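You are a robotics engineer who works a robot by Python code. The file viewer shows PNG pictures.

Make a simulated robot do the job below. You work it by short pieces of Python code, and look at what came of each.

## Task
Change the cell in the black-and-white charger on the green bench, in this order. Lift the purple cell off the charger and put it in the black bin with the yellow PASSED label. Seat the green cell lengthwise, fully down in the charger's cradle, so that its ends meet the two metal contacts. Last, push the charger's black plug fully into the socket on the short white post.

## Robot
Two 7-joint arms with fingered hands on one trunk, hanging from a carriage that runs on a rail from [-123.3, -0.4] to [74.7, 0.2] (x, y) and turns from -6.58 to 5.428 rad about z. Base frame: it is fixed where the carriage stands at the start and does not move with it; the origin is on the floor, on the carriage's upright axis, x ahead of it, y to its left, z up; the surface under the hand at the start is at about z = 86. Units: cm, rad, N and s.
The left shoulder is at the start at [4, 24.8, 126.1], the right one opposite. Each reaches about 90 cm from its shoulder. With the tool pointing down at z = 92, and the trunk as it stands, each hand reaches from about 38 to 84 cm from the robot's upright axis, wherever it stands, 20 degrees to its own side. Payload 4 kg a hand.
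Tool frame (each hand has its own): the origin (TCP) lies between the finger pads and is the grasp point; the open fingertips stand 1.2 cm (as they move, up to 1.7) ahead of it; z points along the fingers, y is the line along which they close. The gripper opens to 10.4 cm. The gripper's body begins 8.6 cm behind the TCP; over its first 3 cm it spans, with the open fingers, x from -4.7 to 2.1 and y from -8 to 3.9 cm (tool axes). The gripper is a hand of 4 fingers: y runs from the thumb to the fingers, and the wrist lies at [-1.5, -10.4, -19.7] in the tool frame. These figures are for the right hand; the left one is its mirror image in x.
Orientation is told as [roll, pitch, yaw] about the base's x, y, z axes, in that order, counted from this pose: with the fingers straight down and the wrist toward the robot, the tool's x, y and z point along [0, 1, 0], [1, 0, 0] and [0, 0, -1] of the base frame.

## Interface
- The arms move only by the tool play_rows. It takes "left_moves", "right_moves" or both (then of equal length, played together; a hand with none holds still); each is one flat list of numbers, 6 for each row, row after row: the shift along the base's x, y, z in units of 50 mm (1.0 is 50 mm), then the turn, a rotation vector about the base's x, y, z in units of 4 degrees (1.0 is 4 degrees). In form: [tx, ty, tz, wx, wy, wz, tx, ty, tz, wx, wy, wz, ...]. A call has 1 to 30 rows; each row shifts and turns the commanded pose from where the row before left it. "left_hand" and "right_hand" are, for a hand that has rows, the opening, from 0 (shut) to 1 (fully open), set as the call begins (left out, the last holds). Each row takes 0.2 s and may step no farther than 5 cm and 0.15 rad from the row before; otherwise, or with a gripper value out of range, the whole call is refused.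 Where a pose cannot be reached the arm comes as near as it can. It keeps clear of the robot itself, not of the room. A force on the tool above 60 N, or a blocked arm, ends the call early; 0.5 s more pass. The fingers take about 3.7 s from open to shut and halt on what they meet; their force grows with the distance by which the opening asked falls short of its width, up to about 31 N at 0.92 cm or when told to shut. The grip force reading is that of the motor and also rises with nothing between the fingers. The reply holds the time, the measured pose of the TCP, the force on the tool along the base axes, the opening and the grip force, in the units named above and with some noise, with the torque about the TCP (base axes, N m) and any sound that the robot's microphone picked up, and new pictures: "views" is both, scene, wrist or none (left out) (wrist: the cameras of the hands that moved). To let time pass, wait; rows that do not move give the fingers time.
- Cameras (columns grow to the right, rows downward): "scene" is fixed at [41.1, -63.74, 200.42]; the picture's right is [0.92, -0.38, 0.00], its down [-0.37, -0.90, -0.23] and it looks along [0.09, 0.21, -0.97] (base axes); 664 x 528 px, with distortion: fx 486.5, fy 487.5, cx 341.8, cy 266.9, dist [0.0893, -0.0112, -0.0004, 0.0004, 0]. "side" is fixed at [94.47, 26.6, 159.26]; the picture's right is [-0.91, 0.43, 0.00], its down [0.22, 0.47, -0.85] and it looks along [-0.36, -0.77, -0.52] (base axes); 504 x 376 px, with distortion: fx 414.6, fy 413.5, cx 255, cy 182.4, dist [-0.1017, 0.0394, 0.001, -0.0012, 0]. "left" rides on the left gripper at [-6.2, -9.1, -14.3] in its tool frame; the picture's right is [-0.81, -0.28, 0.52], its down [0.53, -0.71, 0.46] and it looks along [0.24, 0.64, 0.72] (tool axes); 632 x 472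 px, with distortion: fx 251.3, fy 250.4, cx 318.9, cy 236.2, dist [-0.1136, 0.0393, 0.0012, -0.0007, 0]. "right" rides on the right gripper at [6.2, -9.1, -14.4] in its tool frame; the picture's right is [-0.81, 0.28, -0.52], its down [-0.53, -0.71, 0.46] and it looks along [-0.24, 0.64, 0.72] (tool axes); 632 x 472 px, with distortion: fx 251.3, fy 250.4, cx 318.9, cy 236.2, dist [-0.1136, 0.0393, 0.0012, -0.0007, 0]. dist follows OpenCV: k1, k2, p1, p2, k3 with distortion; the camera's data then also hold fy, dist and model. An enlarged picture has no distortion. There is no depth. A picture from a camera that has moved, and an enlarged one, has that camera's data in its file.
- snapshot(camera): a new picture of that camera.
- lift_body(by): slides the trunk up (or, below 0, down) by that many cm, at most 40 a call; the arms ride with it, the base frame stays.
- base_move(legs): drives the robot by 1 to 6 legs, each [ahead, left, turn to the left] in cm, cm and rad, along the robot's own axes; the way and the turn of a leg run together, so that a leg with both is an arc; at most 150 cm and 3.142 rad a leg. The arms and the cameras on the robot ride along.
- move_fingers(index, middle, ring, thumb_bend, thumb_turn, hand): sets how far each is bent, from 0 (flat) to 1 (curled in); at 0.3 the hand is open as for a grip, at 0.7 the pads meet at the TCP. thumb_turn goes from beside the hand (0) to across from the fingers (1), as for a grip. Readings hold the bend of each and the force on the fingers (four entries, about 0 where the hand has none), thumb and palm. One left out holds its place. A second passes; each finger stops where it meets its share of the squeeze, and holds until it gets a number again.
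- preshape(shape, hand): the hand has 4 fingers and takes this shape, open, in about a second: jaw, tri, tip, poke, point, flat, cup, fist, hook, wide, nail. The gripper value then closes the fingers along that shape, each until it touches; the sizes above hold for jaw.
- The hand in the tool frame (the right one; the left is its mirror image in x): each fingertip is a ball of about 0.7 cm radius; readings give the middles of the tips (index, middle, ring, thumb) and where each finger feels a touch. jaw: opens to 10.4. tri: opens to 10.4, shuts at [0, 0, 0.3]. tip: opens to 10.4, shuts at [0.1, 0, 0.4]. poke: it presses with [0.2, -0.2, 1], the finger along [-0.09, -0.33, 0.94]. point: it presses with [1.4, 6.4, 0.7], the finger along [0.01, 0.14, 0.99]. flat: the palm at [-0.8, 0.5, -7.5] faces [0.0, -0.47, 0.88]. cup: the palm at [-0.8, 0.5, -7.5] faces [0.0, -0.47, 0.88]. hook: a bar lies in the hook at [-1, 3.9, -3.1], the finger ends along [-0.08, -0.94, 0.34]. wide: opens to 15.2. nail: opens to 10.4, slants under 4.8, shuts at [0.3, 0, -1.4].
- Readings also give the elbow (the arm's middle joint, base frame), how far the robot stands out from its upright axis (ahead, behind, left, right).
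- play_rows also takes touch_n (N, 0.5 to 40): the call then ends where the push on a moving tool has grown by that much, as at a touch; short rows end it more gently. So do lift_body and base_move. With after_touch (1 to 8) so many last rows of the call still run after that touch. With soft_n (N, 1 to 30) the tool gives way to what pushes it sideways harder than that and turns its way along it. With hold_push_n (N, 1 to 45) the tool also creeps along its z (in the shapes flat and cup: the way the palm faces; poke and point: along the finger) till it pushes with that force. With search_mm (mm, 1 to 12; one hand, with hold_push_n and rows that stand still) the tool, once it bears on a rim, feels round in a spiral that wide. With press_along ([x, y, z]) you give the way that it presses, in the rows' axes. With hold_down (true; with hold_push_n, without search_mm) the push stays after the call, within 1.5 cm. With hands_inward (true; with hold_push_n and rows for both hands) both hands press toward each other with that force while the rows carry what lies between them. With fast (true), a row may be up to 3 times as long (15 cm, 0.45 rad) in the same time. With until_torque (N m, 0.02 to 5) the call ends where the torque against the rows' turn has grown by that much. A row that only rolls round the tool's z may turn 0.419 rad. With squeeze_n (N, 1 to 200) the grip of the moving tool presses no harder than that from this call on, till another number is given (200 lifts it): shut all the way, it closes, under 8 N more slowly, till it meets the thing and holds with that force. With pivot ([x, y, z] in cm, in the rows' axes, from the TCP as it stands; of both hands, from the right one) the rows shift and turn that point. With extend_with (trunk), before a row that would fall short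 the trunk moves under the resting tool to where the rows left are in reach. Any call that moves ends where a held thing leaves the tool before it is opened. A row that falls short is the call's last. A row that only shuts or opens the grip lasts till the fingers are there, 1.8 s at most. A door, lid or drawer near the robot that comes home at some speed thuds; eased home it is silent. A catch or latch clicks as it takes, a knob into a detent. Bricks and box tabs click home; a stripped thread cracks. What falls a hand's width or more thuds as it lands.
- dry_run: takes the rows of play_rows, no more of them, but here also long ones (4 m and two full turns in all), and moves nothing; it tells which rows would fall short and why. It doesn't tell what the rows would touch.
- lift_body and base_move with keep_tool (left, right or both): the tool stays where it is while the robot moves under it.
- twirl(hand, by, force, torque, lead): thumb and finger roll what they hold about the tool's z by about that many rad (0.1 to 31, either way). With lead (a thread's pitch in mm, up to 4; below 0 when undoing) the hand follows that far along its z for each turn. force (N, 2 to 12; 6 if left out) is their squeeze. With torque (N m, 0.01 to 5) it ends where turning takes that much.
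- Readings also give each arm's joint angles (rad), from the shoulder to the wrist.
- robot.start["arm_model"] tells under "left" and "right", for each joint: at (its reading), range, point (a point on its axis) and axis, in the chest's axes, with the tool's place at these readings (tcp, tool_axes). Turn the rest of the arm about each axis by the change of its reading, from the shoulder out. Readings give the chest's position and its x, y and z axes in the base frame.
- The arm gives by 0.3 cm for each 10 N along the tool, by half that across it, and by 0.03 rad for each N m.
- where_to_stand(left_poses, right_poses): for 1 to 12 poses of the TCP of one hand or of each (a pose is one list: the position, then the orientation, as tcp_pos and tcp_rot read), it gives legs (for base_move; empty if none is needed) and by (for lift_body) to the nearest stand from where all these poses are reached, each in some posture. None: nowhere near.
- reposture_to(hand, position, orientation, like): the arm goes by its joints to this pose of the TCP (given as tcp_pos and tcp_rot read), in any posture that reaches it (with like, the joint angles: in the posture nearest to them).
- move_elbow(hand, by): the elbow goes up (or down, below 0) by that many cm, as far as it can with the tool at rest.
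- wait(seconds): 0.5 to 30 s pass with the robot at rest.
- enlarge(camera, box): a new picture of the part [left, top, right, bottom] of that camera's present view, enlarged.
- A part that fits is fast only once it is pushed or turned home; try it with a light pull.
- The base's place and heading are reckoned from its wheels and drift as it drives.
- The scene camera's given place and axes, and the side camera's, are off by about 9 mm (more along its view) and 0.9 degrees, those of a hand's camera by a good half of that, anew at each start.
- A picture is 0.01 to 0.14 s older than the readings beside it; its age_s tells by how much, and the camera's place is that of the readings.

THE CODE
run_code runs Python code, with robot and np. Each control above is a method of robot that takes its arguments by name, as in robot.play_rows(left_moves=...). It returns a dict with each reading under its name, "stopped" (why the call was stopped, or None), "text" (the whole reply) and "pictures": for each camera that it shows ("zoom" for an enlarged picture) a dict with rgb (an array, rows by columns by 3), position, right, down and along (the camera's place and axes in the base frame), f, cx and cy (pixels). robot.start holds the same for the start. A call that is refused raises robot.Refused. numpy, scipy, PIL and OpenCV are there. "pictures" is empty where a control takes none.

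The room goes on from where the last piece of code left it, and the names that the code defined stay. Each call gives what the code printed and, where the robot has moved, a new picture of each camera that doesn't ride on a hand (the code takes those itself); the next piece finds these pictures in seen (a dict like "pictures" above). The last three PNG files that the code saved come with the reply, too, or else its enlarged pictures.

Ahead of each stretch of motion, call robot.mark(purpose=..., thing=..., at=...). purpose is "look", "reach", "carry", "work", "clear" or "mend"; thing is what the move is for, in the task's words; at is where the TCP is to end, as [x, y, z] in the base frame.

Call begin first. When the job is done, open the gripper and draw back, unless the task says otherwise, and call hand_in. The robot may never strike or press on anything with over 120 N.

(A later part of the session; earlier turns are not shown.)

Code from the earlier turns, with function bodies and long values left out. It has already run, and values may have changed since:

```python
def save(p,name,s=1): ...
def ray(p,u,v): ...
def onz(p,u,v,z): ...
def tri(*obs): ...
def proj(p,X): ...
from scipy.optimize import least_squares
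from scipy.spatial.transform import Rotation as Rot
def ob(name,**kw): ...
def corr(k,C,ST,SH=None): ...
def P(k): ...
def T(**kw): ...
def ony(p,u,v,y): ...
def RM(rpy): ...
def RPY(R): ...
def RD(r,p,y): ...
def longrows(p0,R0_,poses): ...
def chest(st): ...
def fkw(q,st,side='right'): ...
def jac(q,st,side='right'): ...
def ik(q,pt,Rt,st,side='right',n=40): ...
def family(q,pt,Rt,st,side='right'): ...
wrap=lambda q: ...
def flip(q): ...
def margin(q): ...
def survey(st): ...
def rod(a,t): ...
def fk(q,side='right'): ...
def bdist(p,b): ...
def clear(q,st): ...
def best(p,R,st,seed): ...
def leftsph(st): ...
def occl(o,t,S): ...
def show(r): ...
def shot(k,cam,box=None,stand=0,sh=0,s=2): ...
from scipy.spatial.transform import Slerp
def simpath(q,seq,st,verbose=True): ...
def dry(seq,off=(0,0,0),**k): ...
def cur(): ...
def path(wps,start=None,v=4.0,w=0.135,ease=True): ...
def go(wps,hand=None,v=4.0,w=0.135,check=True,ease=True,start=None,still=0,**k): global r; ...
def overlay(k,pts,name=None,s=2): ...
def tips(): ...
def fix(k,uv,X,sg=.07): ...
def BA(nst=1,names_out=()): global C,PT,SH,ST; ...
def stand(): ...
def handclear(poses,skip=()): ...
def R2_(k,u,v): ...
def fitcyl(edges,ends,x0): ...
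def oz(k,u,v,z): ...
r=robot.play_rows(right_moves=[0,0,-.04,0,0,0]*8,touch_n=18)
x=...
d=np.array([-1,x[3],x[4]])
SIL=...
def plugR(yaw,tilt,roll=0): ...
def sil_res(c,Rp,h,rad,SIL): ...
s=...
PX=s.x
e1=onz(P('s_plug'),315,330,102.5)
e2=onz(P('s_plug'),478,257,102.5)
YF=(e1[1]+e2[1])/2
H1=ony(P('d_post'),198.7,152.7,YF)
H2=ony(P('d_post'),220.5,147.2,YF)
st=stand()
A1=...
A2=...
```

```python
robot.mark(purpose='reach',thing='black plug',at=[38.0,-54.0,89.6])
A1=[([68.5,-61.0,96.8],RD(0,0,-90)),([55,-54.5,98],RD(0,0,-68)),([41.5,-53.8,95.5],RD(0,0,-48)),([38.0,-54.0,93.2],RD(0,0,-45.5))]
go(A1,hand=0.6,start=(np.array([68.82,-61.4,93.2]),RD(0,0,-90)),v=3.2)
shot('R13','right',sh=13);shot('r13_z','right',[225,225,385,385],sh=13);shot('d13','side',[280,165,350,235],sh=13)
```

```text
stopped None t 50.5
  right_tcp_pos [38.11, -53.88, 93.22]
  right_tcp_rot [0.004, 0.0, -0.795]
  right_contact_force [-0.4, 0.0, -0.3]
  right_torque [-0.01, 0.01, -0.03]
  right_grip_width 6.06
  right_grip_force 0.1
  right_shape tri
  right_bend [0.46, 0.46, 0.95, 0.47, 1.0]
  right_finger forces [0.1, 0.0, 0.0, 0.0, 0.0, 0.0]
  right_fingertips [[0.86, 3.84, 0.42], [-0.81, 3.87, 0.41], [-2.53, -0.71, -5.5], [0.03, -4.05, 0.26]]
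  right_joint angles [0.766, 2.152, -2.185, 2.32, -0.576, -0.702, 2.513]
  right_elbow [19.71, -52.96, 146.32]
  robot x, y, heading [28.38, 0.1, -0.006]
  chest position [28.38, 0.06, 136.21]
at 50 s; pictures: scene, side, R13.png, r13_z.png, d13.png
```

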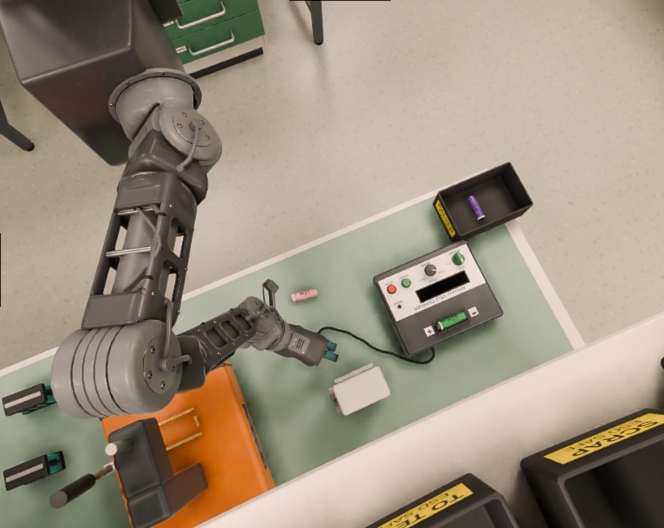

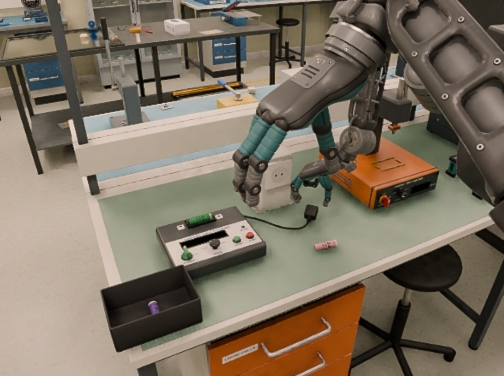

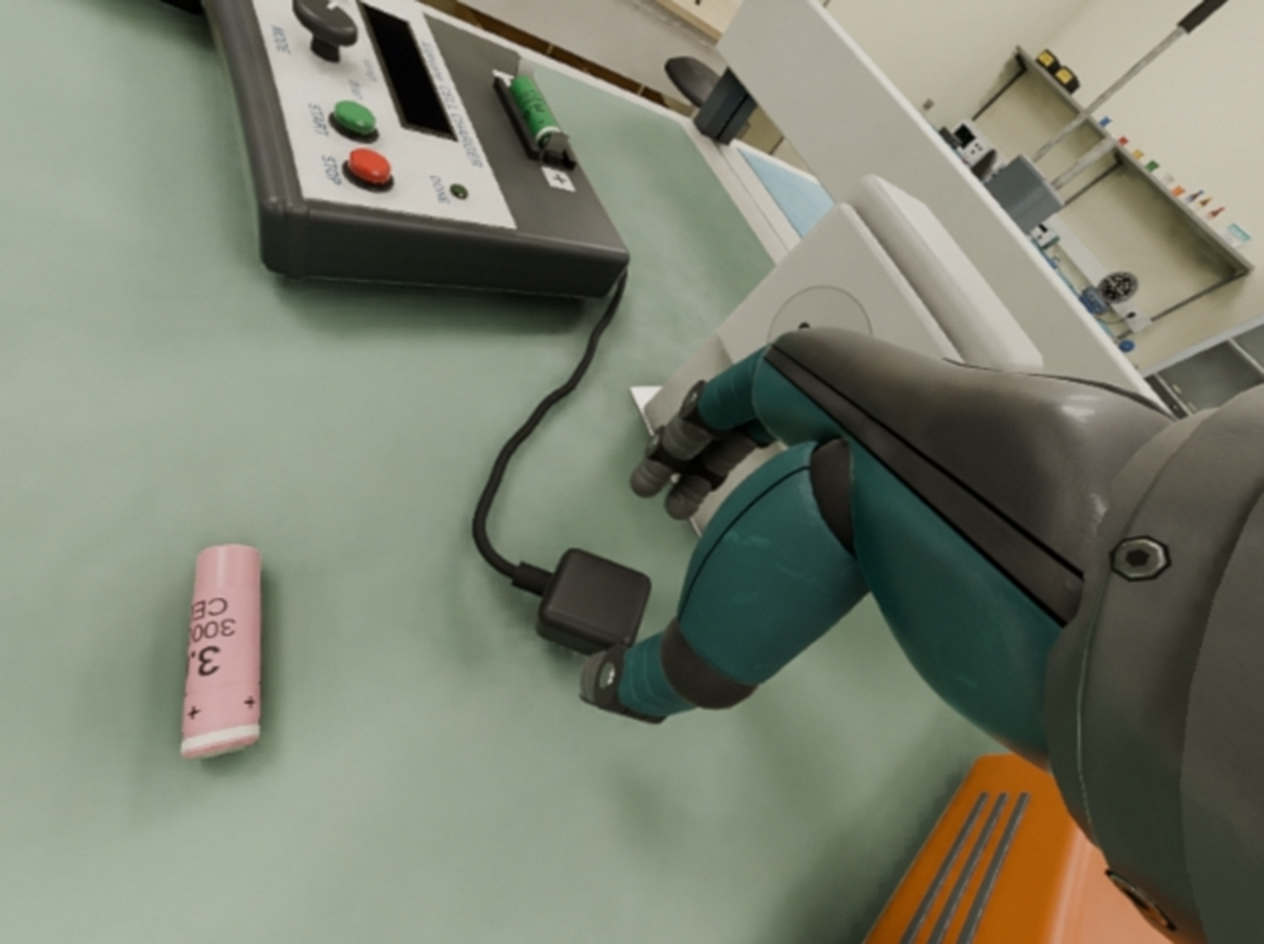

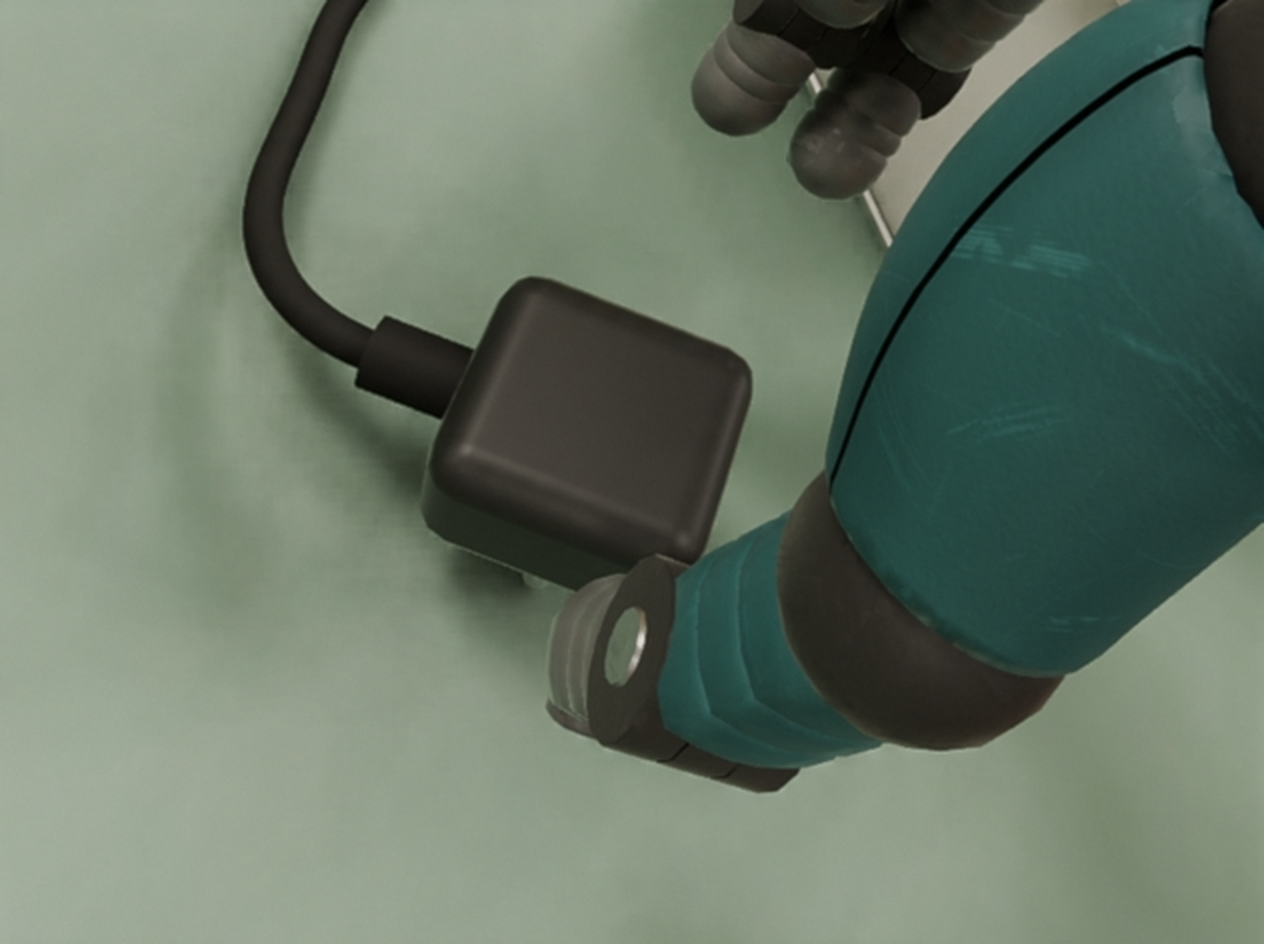

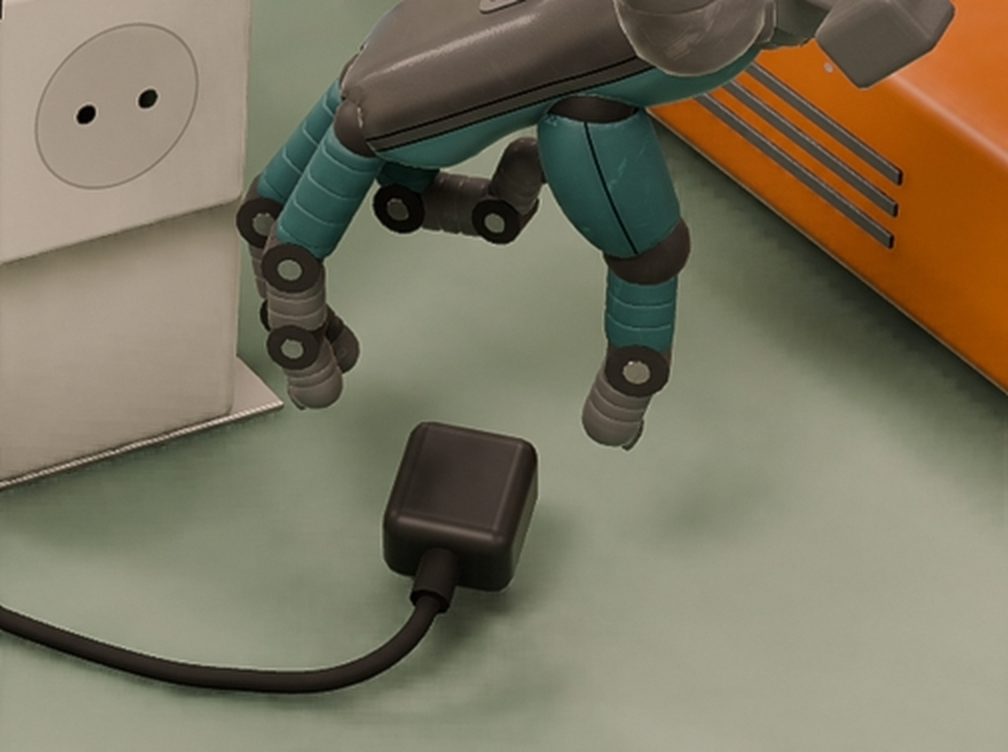

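```python
shot('r13_s','right',[300,80,480,215],sh=13);shot('r13_c','right',[130,0,320,140],sh=13);shot('s13','scene',[420,298,484,346],sh=13)
```

```text
at 50 s; pictures: r13_s.png, r13_c.png, s13.png
```

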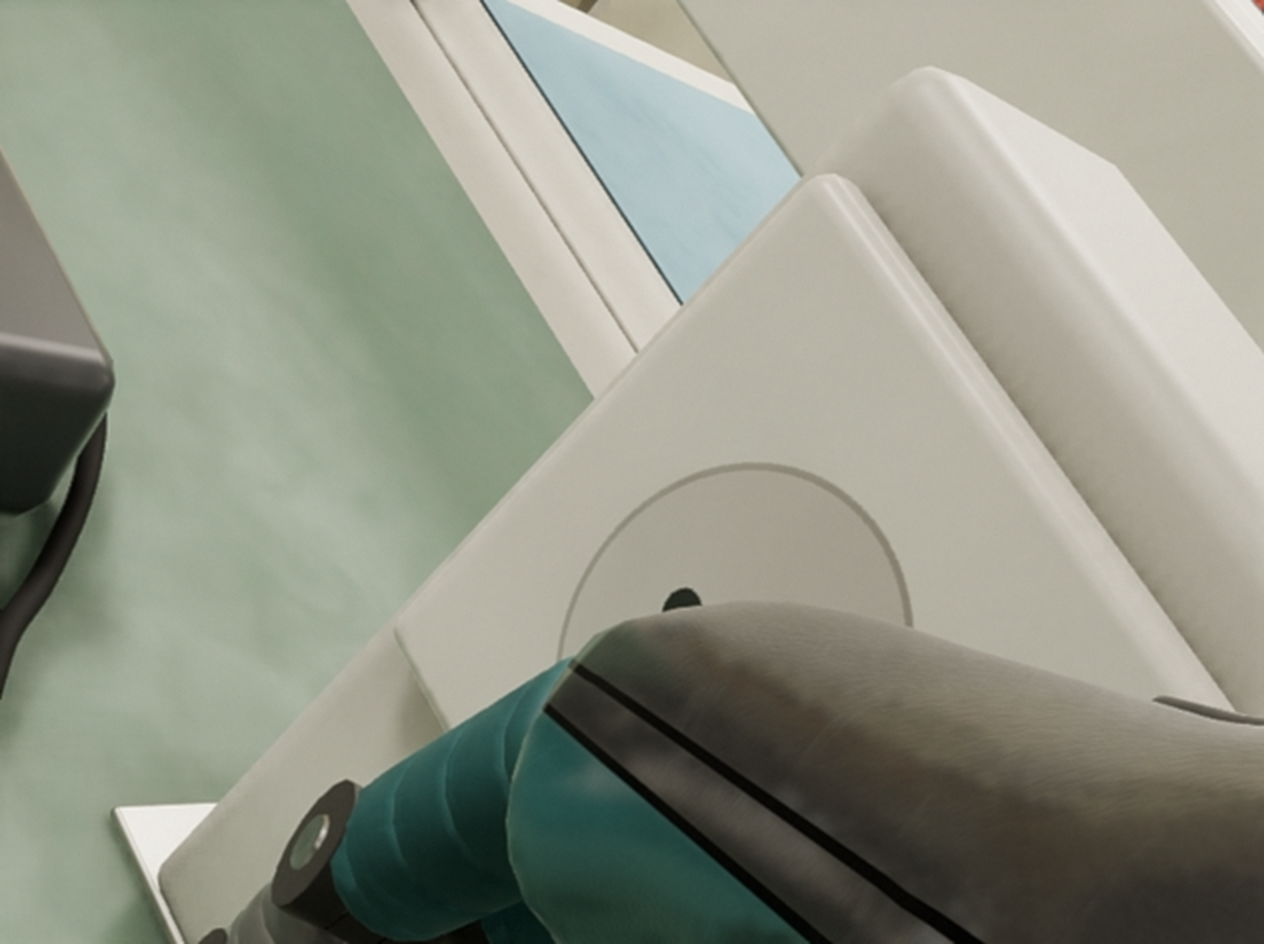

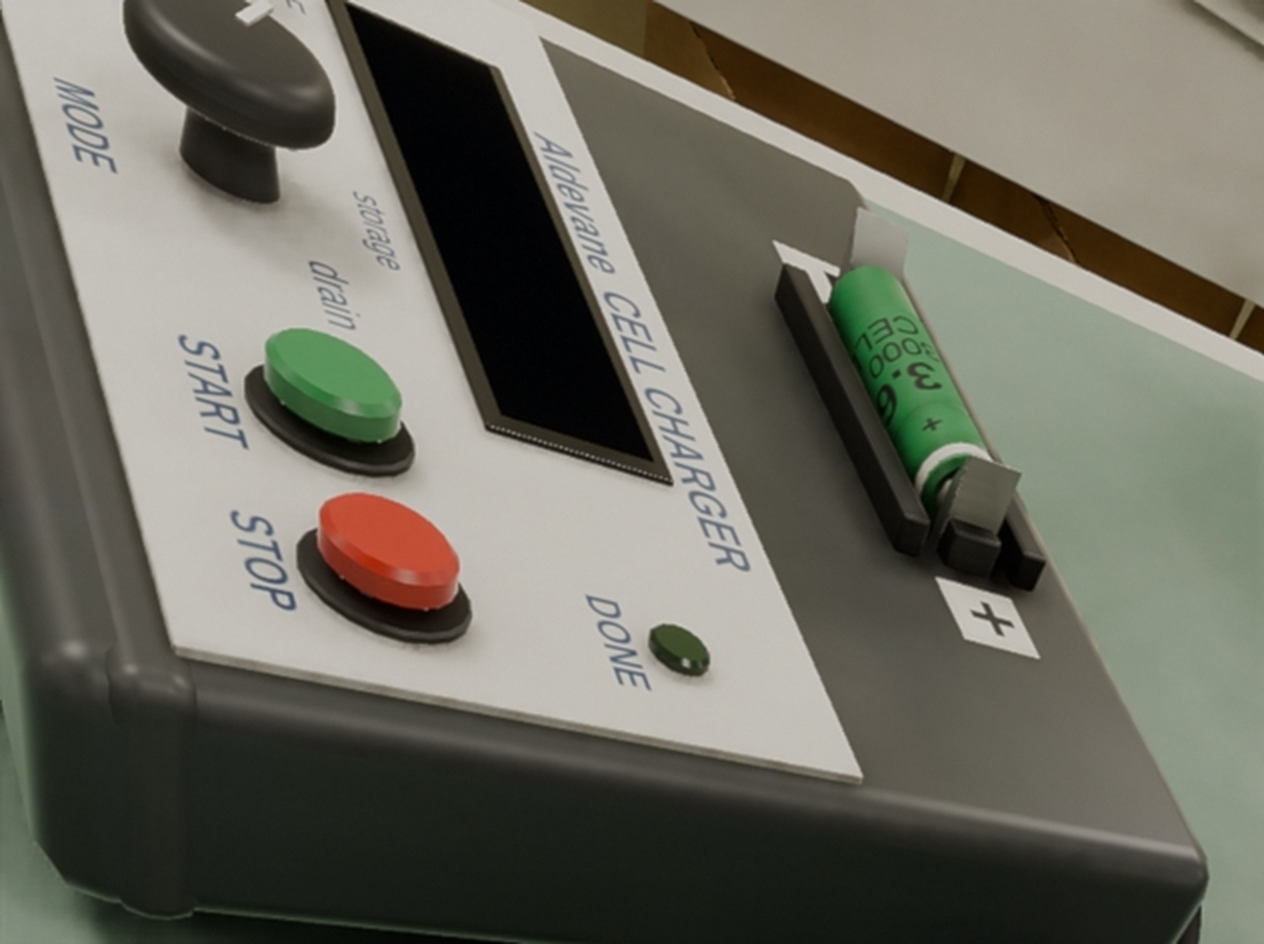

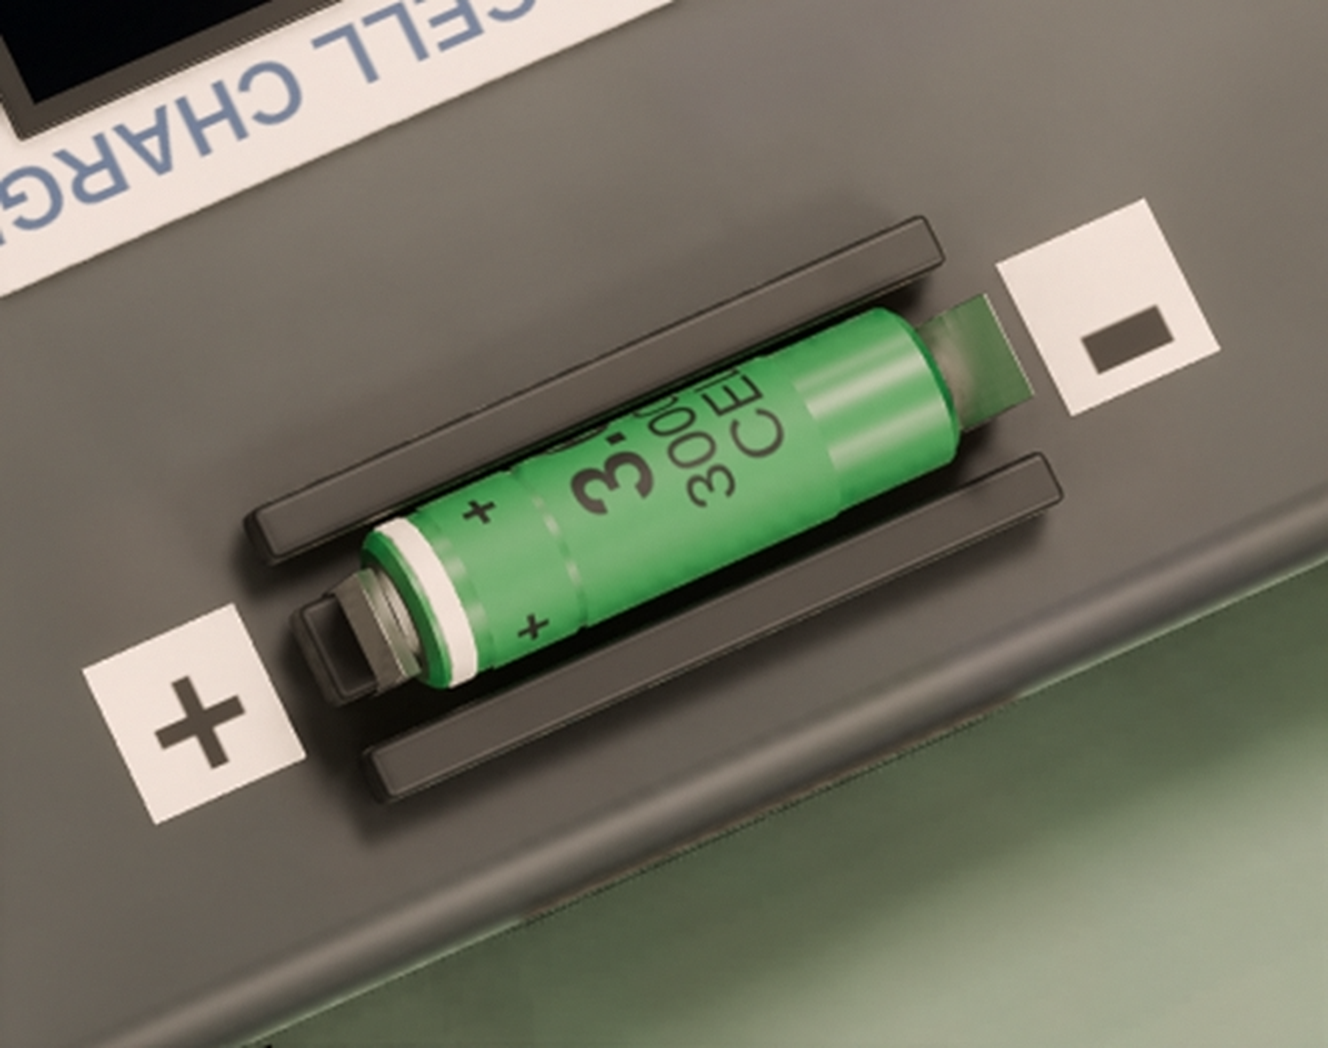

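```python
for n,uv in dict(w1=(861,776),w4=(175,649),w2=(540,37),dp1=(487,426),dp2=(672,481),dp3=(499,67),plus=(992,618),pl1=(935,577),pl2=(965,640),pl3=(1040,658),mi1=(772,240)).items(): ob(n,r13_c=uv)
ob('foot2',r13_s=(113,808));ob('h1',r13_s=(681,609),d_sock=(422.5,412),d_post=(398,306))
tp=tips();fix('d13',(609,422),tp[3],.1);fix('d13',(318,383),tp[0],.1);fix('r13_z',(737,91),tp[0]);fix('r13_z',(834,154),tp[1])
BA(1,['h1','foot2','foot1','plus'])
SIL['r13_z']=[(u/2-.25,v/2-.25) for u,v in [(535,277),(565,285),(640,313),(725,346),(747,362),(752,390),(730,470),(706,548),(570,589),(500,561),(440,537),(424,518),(423,490),(433,442),(490,315),(508,288)]]
def sdf_plug(pts,h,rv,rb,rf):
    q=np.abs(pts[:,:2])-(h[:2]-rv);d2=np.linalg.norm(np.maximum(q,0),axis=1)+np.minimum(q.max(1),0)-rv
    rr=np.where(pts[:,2]>0,rb,rf);w=np.c_[d2+rr,np.abs(pts[:,2])-h[2]+rr]
    return np.linalg.norm(np.maximum(w,0),axis=1)+np.minimum(w.max(1),0)-rr
def sil_res(c,Rp,sh,SIL):
    e=[]
    for k,L in SIL.items():
        p=P(k)
        for u,v in L:
            o,dd=ray(p,u,v);t0=(c-o)@dd;pts=(o+np.outer(t0+np.linspace(-4,4,801),dd)-c)@Rp
            e.append(sdf_plug(pts,sh[:3],*sh[3:]).min())
    return np.array(e)
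s=least_squares(lambda x:sil_res(x[:3],plugR(*x[3:6]),x[6:],SIL),[*PX[:6],2,1.8,1.15,.55,.5,.15],diff_step=1e-4)
PX=s.x;print(PX[:3],np.degrees(PX[3:6]),PX[6:9]*2,PX[9:],np.abs(s.fun).max())
Rp=plugR(*PX[3:6]);pin=oz('r13_z',537,574,86.2);print('pin tip in plug frame',(pin-PX[:3])@Rp)
```

```text
res bin1 s_bin [-1.481  2.657]
  fix r2_z [-0.04 -0.03]
  fix r2_z [0.01 0.01]
  fix d2 [-0.03  0.02]
  fix d2 [-0.05 -0.06]
  fix d13 [ 0.2  -0.09]
  fix d13 [-0.02  0.08]
  fix r13_z [-0.04  0.02]
  fix r13_z [-0.07 -0.04]
cost 140 385
[[ 0.338  0.492 -1.263  0.513  0.038  1.093]
 [-0.109  0.2   -0.301 -0.043  0.423  0.875]
 [ 0.129  0.347  0.578 -0.317  0.018  0.202]
 [-0.091  0.092  0.339  0.442  0.001  0.202]]
[[-0.002 -0.067  0.001]]
h1 [ 44.84 -62.86  98.55] [0.04 0.07 0.06]
foot2 [ 50.38 -63.86  86.26] [0.04 0.05 0.07]
foot1 [ 37.52 -63.89  86.29] [0.05 0.07 0.1 ]
plus [ 63.52 -61.5   91.13] [0.04 0.04 0.06]
[ 37.911 -54.     88.963] [44.348 17.902 -1.964] [3.995 3.593 2.552] [0.65  0.451 0.817] 0.07339805580079184
pin tip in plug frame [-0.028  1.036 -2.879]
at 50 s; pictures: none, as the robot has not moved
```

```python
robot.mark(purpose='reach',thing='black plug',at=[38.05,-54.08,89.55])
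ok=go([([38.05,-54.08,89.55],RD(0,0,-45.6))],v=1.2,touch_n=4,start=(np.array([38.06,-53.94,93.2]),cur()[1]))
if ok and not r['stopped']:
    r=robot.play_rows(right_moves=[0]*6,right_hand=0,squeeze_n=26);show(r)
shot('r14_z','right',[225,225,385,385],sh=14);shot('d14','side',[285,185,340,235],sh=14)
```

```text
stopped None t 52.4
  right_tcp_pos [38.0, -54.02, 89.58]
  right_tcp_rot [0.004, -0.001, -0.797]
  right_contact_force [0.0, -0.1, -0.6]
  right_torque [0.03, 0.02, 0.03]
  right_grip_width 6.06
  right_grip_force 0.2
  right_shape tri
  right_bend [0.46, 0.46, 0.95, 0.47, 1.0]
  right_finger forces [0.0, 0.0, 0.0, 0.0, 0.1, 0.0]
  right_fingertips [[0.86, 3.84, 0.42], [-0.81, 3.87, 0.41], [-2.53, -0.71, -5.5], [0.03, -4.05, 0.26]]
  right_joint angles [0.829, 2.023, -2.286, 2.224, -0.613, -0.763, 2.58]
  right_elbow [21.9, -54.92, 142.79]
  robot x, y, heading [28.38, 0.1, -0.006]
  chest position [28.38, 0.06, 136.21]
stopped None t 54.3
  right_tcp_pos [38.0, -54.02, 89.58]
  right_tcp_rot [0.003, 0.0, -0.797]
  right_contact_force [0.2, -0.5, 0.2]
  right_mean force [0.22, -0.12, -0.15]
  right_torque [-0.01, 0.01, 0.01]
  right_grip_width 2.83
  right_grip_force 25.5
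  right_shape tri
  right_bend [0.6, 0.6, 0.98, 0.57, 1.0]
  right_finger forces [12.2, 11.5, 0.1, 0.0, 23.5, 0.0]
  right_fingertips [[0.81, 2.1, 0.4], [-0.93, 2.14, 0.43], [-2.52, -0.7, -5.98], [-0.06, -2.41, 0.28]]
  right_touch [[0.76, 1.73, 0.39], [-0.96, 1.6, 0.39], None, [-0.02, -2.01, 0.29]]
  right_joint angles [0.829, 2.023, -2.286, 2.224, -0.613, -0.763, 2.58]
  right_elbow [21.9, -54.92, 142.79]
  robot x, y, heading [28.38, 0.1, -0.006]
  chest position [28.38, 0.06, 136.21]
at 54 s; pictures: scene, side, r14_z.png, d14.png
```

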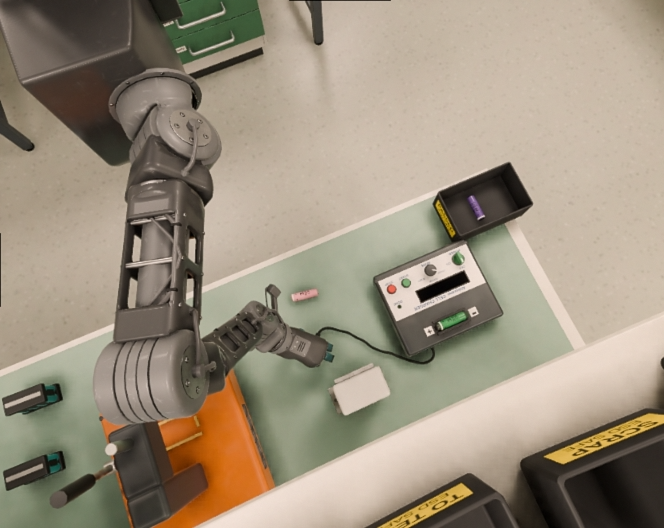

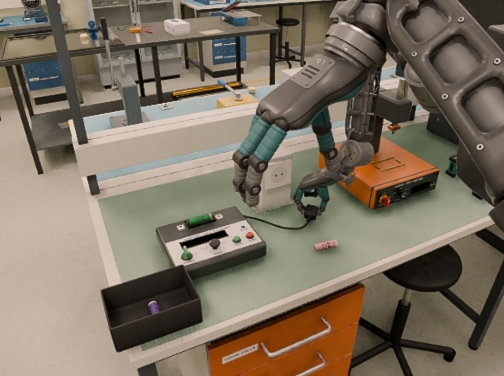

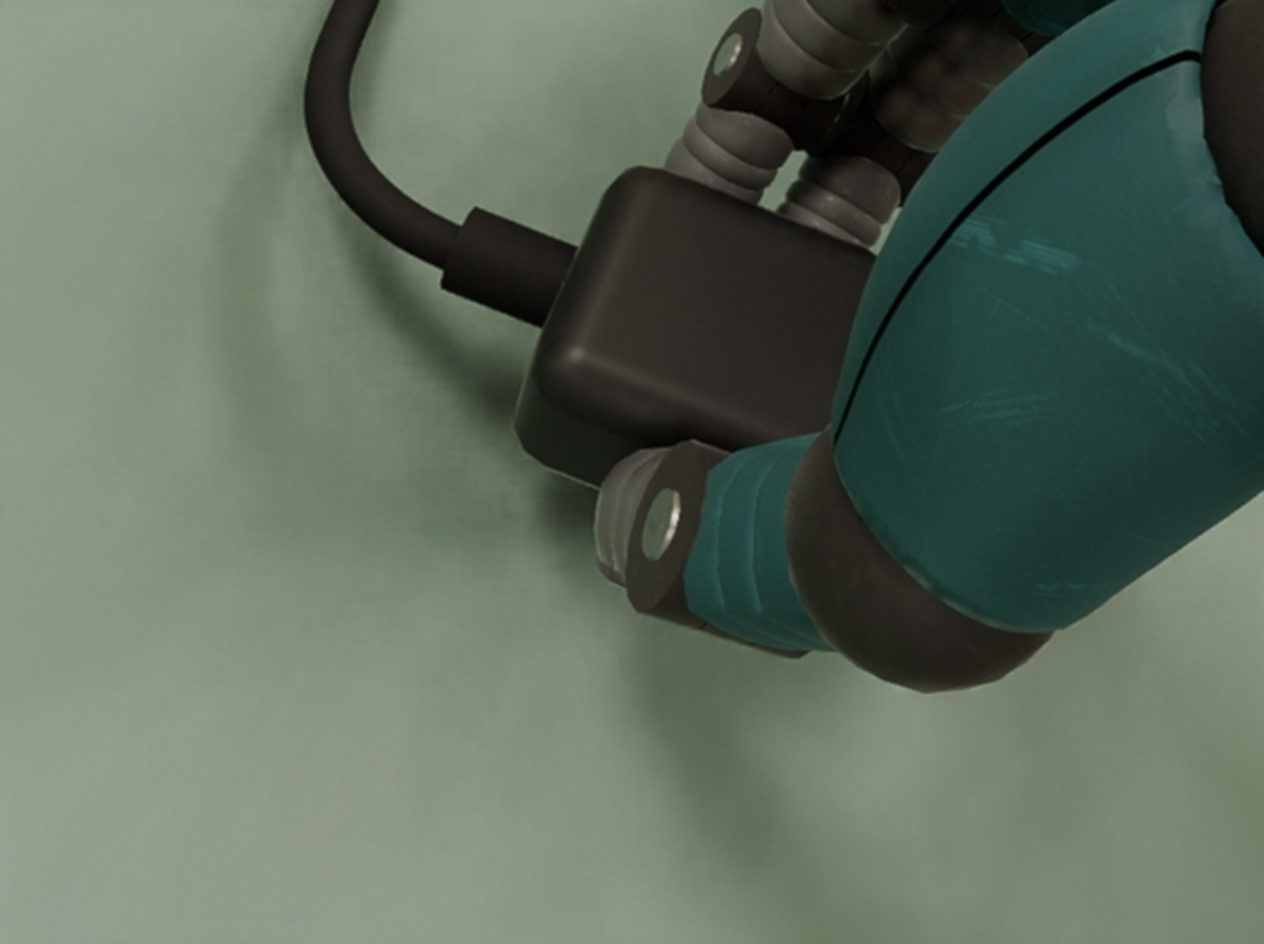

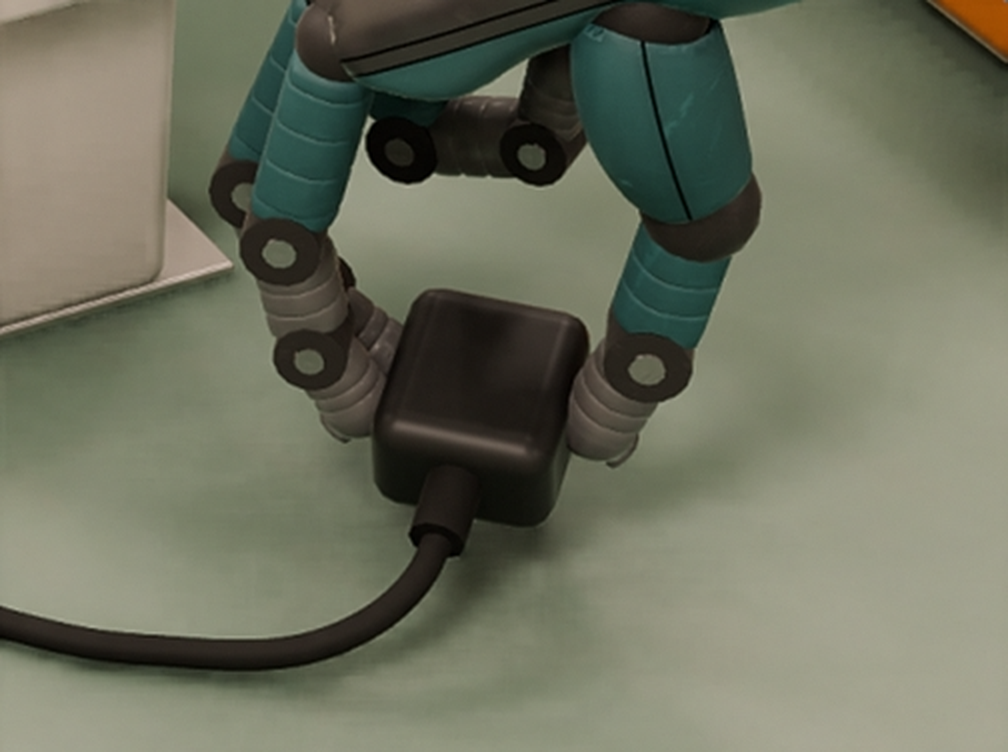

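```python
p,R=cur();Rp=plugR(PX[3],np.radians(17.3),0)
Tp=R.T@(PX[:3]+[0,0,.05]-p);TR=R.T@Rp;print(Tp,TR)
RS=np.array([[0,0,-1],[-1,0,0],[0,1,0.]]).T
HC=np.array([43.87,-62.95,98.55])
Rt=RS@TR.T;pt=HC+[0,4.3,0]-Rt@Tp;print(pt,np.degrees(RPY(Rt)))
Rm=Slerp([0,1],Rot.from_matrix([R,Rt]))
Wp=[([38.4,-54.0,92.5],Rm(.05).as_matrix()),([42.3,-55.7,97.3],Rm(.7).as_matrix()),(pt,Rt)]
handclear(path(Wp));simpath(np.array(r['right_joint angles']),Wp,stand())
robot.mark(purpose='carry',thing='black plug',at=[float(v) for v in pt])
go(Wp,v=2,w=.11)
shot('r15_z','right',[225,215,385,375],sh=15);shot('d15','side',[255,150,325,215],sh=15);shot('s15','scene',[315,330,385,390],sh=15)
```

```text
[-0.051 -0.077  0.567] [[ 0.954 -0.     0.3  ]
 [-0.    -1.    -0.   ]
 [ 0.3   -0.    -0.954]]
[ 43.947 -58.094  98.671] [-72.528  -0.012  -0.004]
{'post': (3.1, (-0.9, 2.9, 0.3)), 'charger': (7.8, (0, 4.5, -3)), 'table': (4.1, (0, -2.9, 0.3))}
[ 38.4 -54.   92.5] [ -3.  -1. -44.] True [ 0.74  2.09 -2.18  2.32 -0.56 -0.8   2.46] 0.19 [ 21. -54. 145.] 9.1 post
[ 42.3 -55.7  97.3] [-51.  -6. -13.] True [ 0.36  1.78 -1.83  2.41 -0.52 -1.61  1.68] 0.09 [ 30. -57. 140.] 6.8 shelf
[ 43.947 -58.094  98.671] [-73.  -0.  -0.] True [ 0.23  1.68 -1.75  2.29 -0.67 -1.78  1.33] 0.13 [ 31. -57. 136.] 6.8 shelf
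stopped None t 58.2
  right_tcp_pos [43.84, -58.23, 98.74]
  right_tcp_rot [-1.266, 0.006, -0.002]
  right_contact_force [-2.3, -0.4, 0.3]
  right_torque [0.03, 0.11, 0.0]
  right_grip_width 2.66
  right_grip_force 25.9
  right_shape tri
  right_bend [0.6, 0.59, 1.0, 0.58, 1.0]
  right_finger forces [12.3, 11.9, 0.1, 0.1, 25.5, 0.0]
  right_fingertips [[0.86, 2.04, 0.41], [-0.75, 2.13, 0.43], [-2.49, -0.43, -6.55], [-0.12, -2.36, 0.35]]
  right_touch [[0.93, 1.64, 0.42], [-0.7, 1.75, 0.44], None, [0.0, -1.96, 0.31]]
  right_joint angles [0.593, 1.695, -2.087, 2.283, -0.689, -1.744, 1.3]
  right_elbow [29.94, -57.29, 136.48]
  robot x, y, heading [28.38, 0.1, -0.006]
  chest position [28.36, 0.05, 136.21]
at 59 s; pictures: scene, side, r15_z.png, d15.png, s15.png
```

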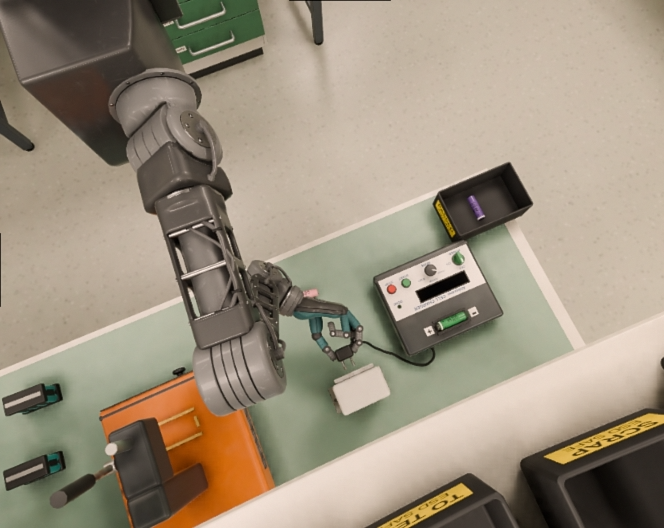

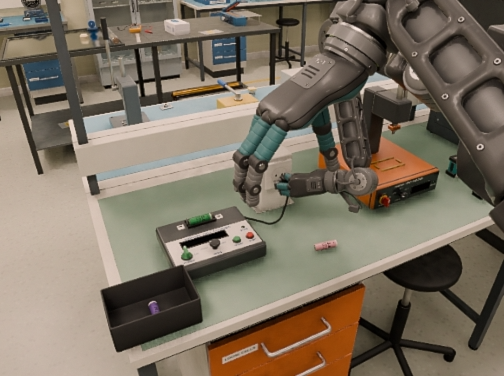

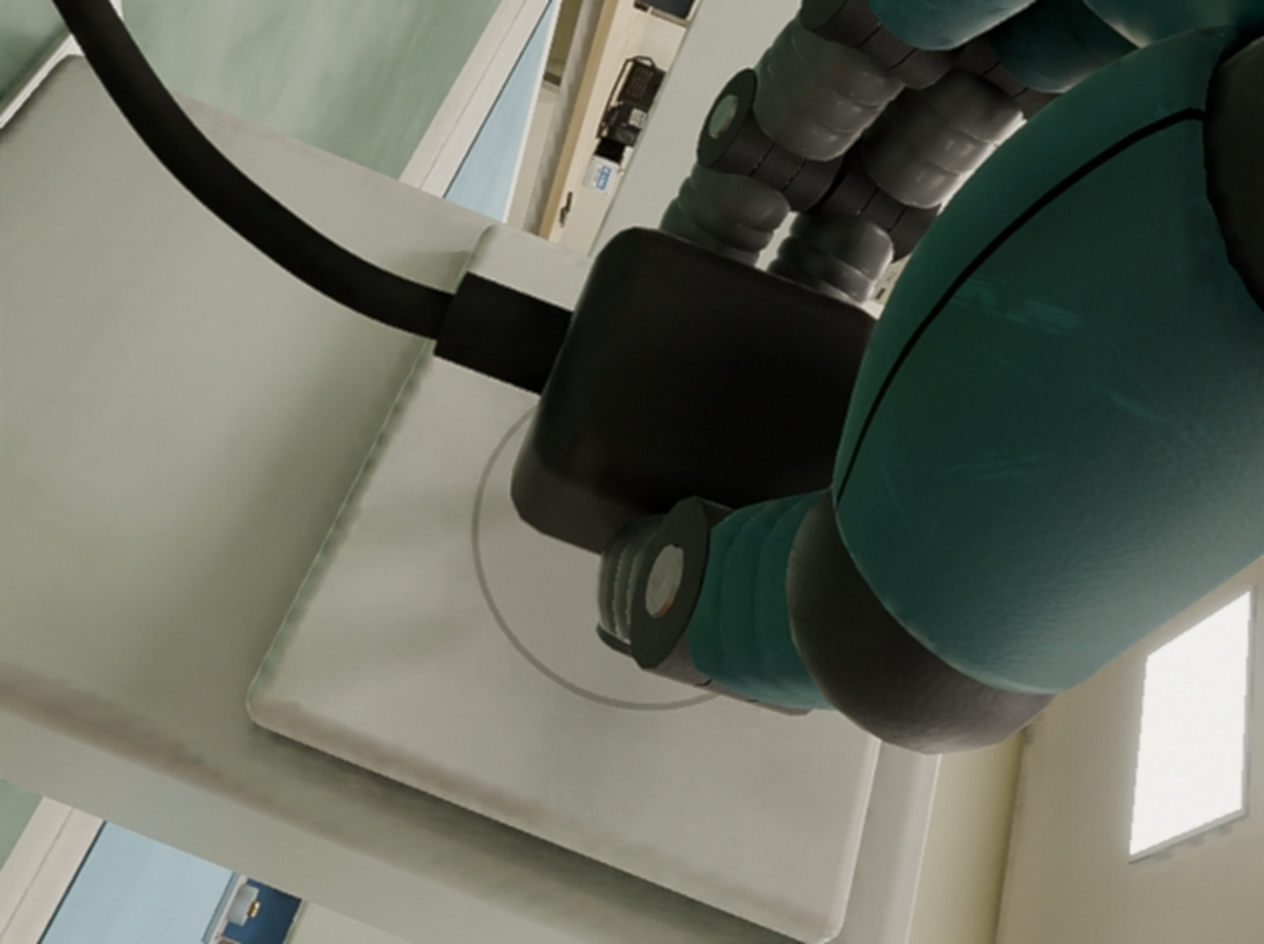

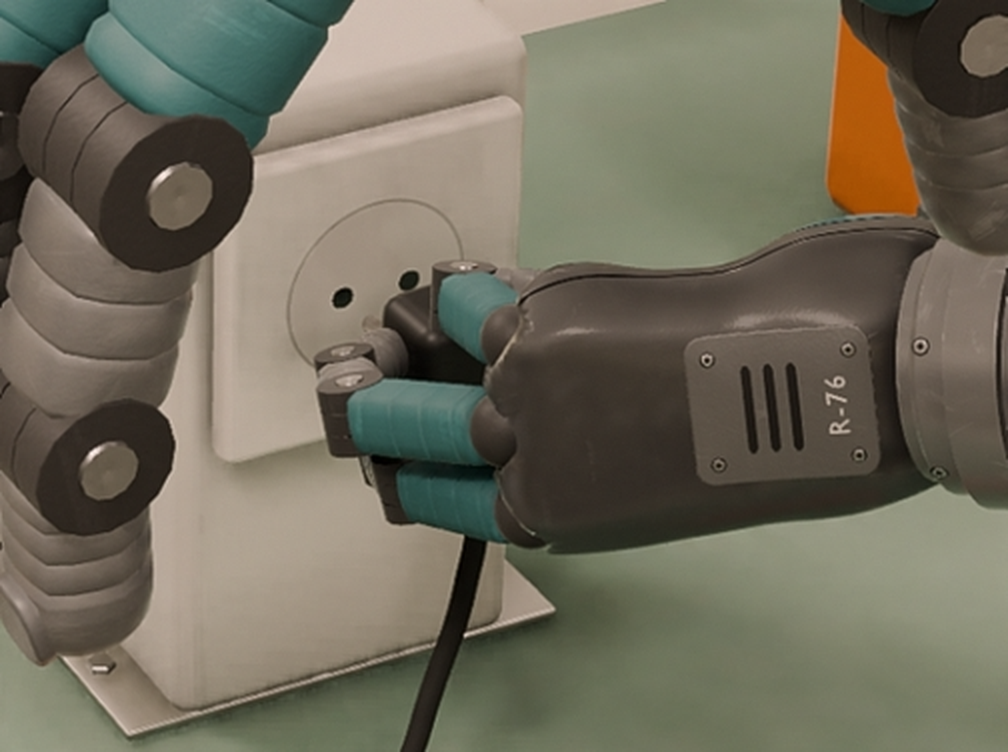

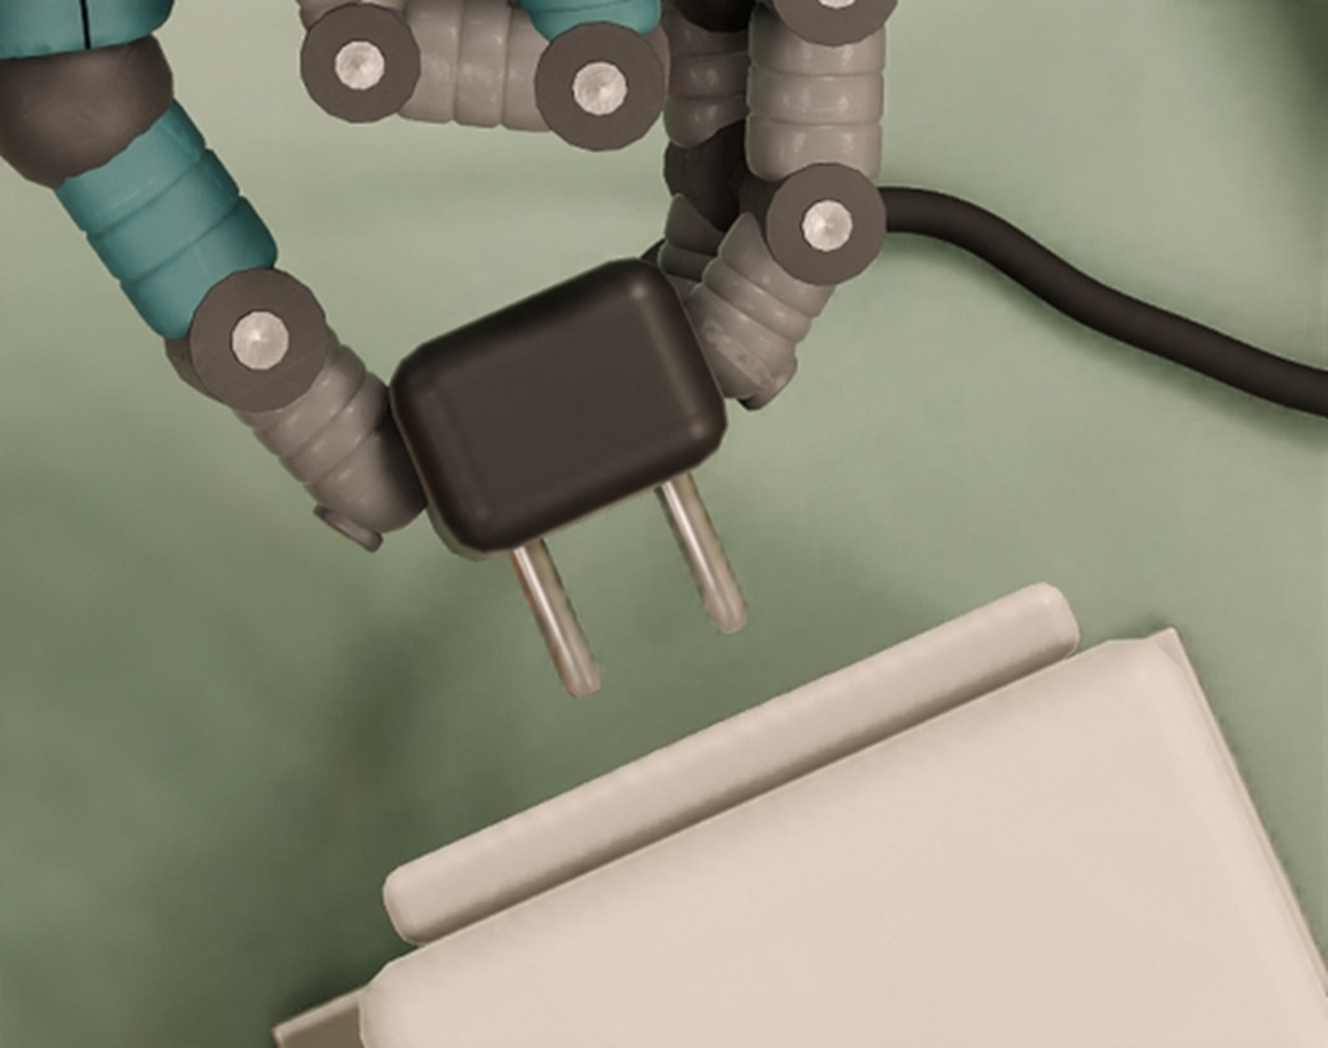

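```python
for uv in [(527,549),(582,682),(672,484),(729,616)]: print('pin',oz('s15',*uv,98.55))
print('plate sides',oz('s15',390,915,102.4),oz('s15',1073,615,102.4),'face',oz('s15',450,843,102.4),oz('s15',1000,598,102.4))
h2=lambda L:[(u/2-.25,v/2-.25) for u,v in L]
def ring(k,L,y):
    X=np.array([ony(P(k),u,v,y) for u,v in h2(L)])[:,[0,2]]
    s=least_squares(lambda c:np.linalg.norm(X-c[:2],axis=1)-c[2],[43.8,98.5,2.5]);return s.x
RD_=[(324,437),(440,556),(641,352),(525,233),(380,304),(590,480),(350,516),(610,267)]
RR_=[(532,407),(490,466),(475,535),(495,615),(560,681),(650,707),(712,698)]
R13_=[(560,655),(590,560),(660,492),(752,466),(850,503),(910,620)]
for y in (-62.85,-63.0): print(y,ring('d_sock',RD_,y),ring('r15_z',RR_,y),ring('r13_s',R13_,y))
S15={'s15':h2([(391,385),(403,360),(430,341),(520,299),(612,261),(645,260),(668,278),(700,345),(725,405),(723,442),(700,465),(600,512),(505,553),(478,560),(447,545),(420,490)]),
'r15_z':h2([(640,227),(615,235),(597,257),(575,310),(540,398),(514,465),(511,497),(522,518),(548,534),(598,553),(700,245),(765,270),(860,308)]),
'd15':h2([(400,294),(425,285),(385,307)])}
def allres(x):
    sh=np.array([*x[12:15],x[15],x[16],x[16]])
    return np.r_[sil_res(x[:3],plugR(*x[3:6]),sh,SIL),sil_res(x[6:9],Rot.from_rotvec(x[9:12]-1).as_matrix()@RS,sh,S15)]
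s=least_squares(allres,[*PX[:6],43.8,-58.8,98.6,1,1,1,2,1.8,1.22,.55,.55],diff_step=1e-4)
x=s.x;print(x[:3],np.degrees(x[3:6]));print(x[6:9],np.degrees(x[9:12]-1),x[12:],np.abs(s.fun).max())
sd=np.sqrt(np.diag(np.linalg.inv(s.jac.T@s.jac)))*s.fun.std();print(sd[6:9],np.degrees(sd[9:12]))
Rq=Rot.from_rotvec(x[9:12]-1).as_matrix()@RS
for yy in (.95,-.95): print('tip',x[6:9]+Rq@[0,yy,-3.0])
SHP=np.array([*x[12:15],x[15],x[16],x[16]])
```

```text
pin [ 42.737 -60.096  98.55 ]
pin [ 42.719 -61.763  98.55 ]
pin [ 44.609 -60.085  98.55 ]
pin [ 44.61  -61.754  98.55 ]
plate sides [ 39.654 -63.362 102.4  ] [ 48.061 -63.4   102.4  ] face [ 40.585 -62.905 102.4  ] [ 47.379 -62.898 102.4  ]
-62.85 [43.866 98.538  2.506] [43.998 98.577  2.534] [43.869 98.549  2.485]
-63.0 [43.781 98.437  2.51 ] [44.066 98.588  2.554] [43.929 98.482  2.505]
[ 37.939 -53.966  89.09 ] [44.238 17.697 -2.198]
[ 43.724 -58.726  98.485] [1.655 0.97  0.466] [1.989 1.792 1.28  0.656 0.587] 0.06519755988058662
[0.009 0.009 0.012] [0.694 0.474 0.61 ]
tip [ 42.798 -61.733  98.414]
tip [ 44.698 -61.717  98.382]
at 59 s; pictures: none, as the robot has not moved
```

```python
robot.mark(purpose='work',thing='black plug',at=[44.03,-61.1,98.8])
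r=robot.play_rows(right_moves=[.19/15,-.65/15,.05/15,-1.2/12,-.7/12,0]*3);show(r)
shot('r16_z','right',[225,215,385,375],sh=16);shot('s16','scene',[315,330,385,390],sh=16)
```

```text
stopped None t 59.5
  right_tcp_pos [44.02, -58.87, 98.81]
  right_tcp_rot [-1.293, -0.006, -0.003]
  right_contact_force [-2.4, -0.3, -0.6]
  right_torque [0.04, 0.11, -0.02]
  right_grip_width 2.65
  right_grip_force 26.0
  right_shape tri
  right_bend [0.6, 0.59, 1.0, 0.57, 1.0]
  right_finger forces [12.3, 11.9, 0.1, 0.1, 25.4, 0.1]
  right_fingertips [[0.86, 2.04, 0.41], [-0.75, 2.13, 0.43], [-2.49, -0.43, -6.55], [-0.01, -2.39, 0.3]]
  right_touch [[0.95, 1.61, 0.44], [-0.84, 1.75, 0.42], None, [-0.03, -2.02, 0.33]]
  right_joint angles [0.593, 1.684, -2.086, 2.26, -0.693, -1.761, 1.3]
  right_elbow [30.41, -57.31, 136.12]
  robot x, y, heading [28.38, 0.1, -0.006]
  chest position [28.37, 0.07, 136.21]
at 60 s; pictures: scene, side, r16_z.png, s16.png
```

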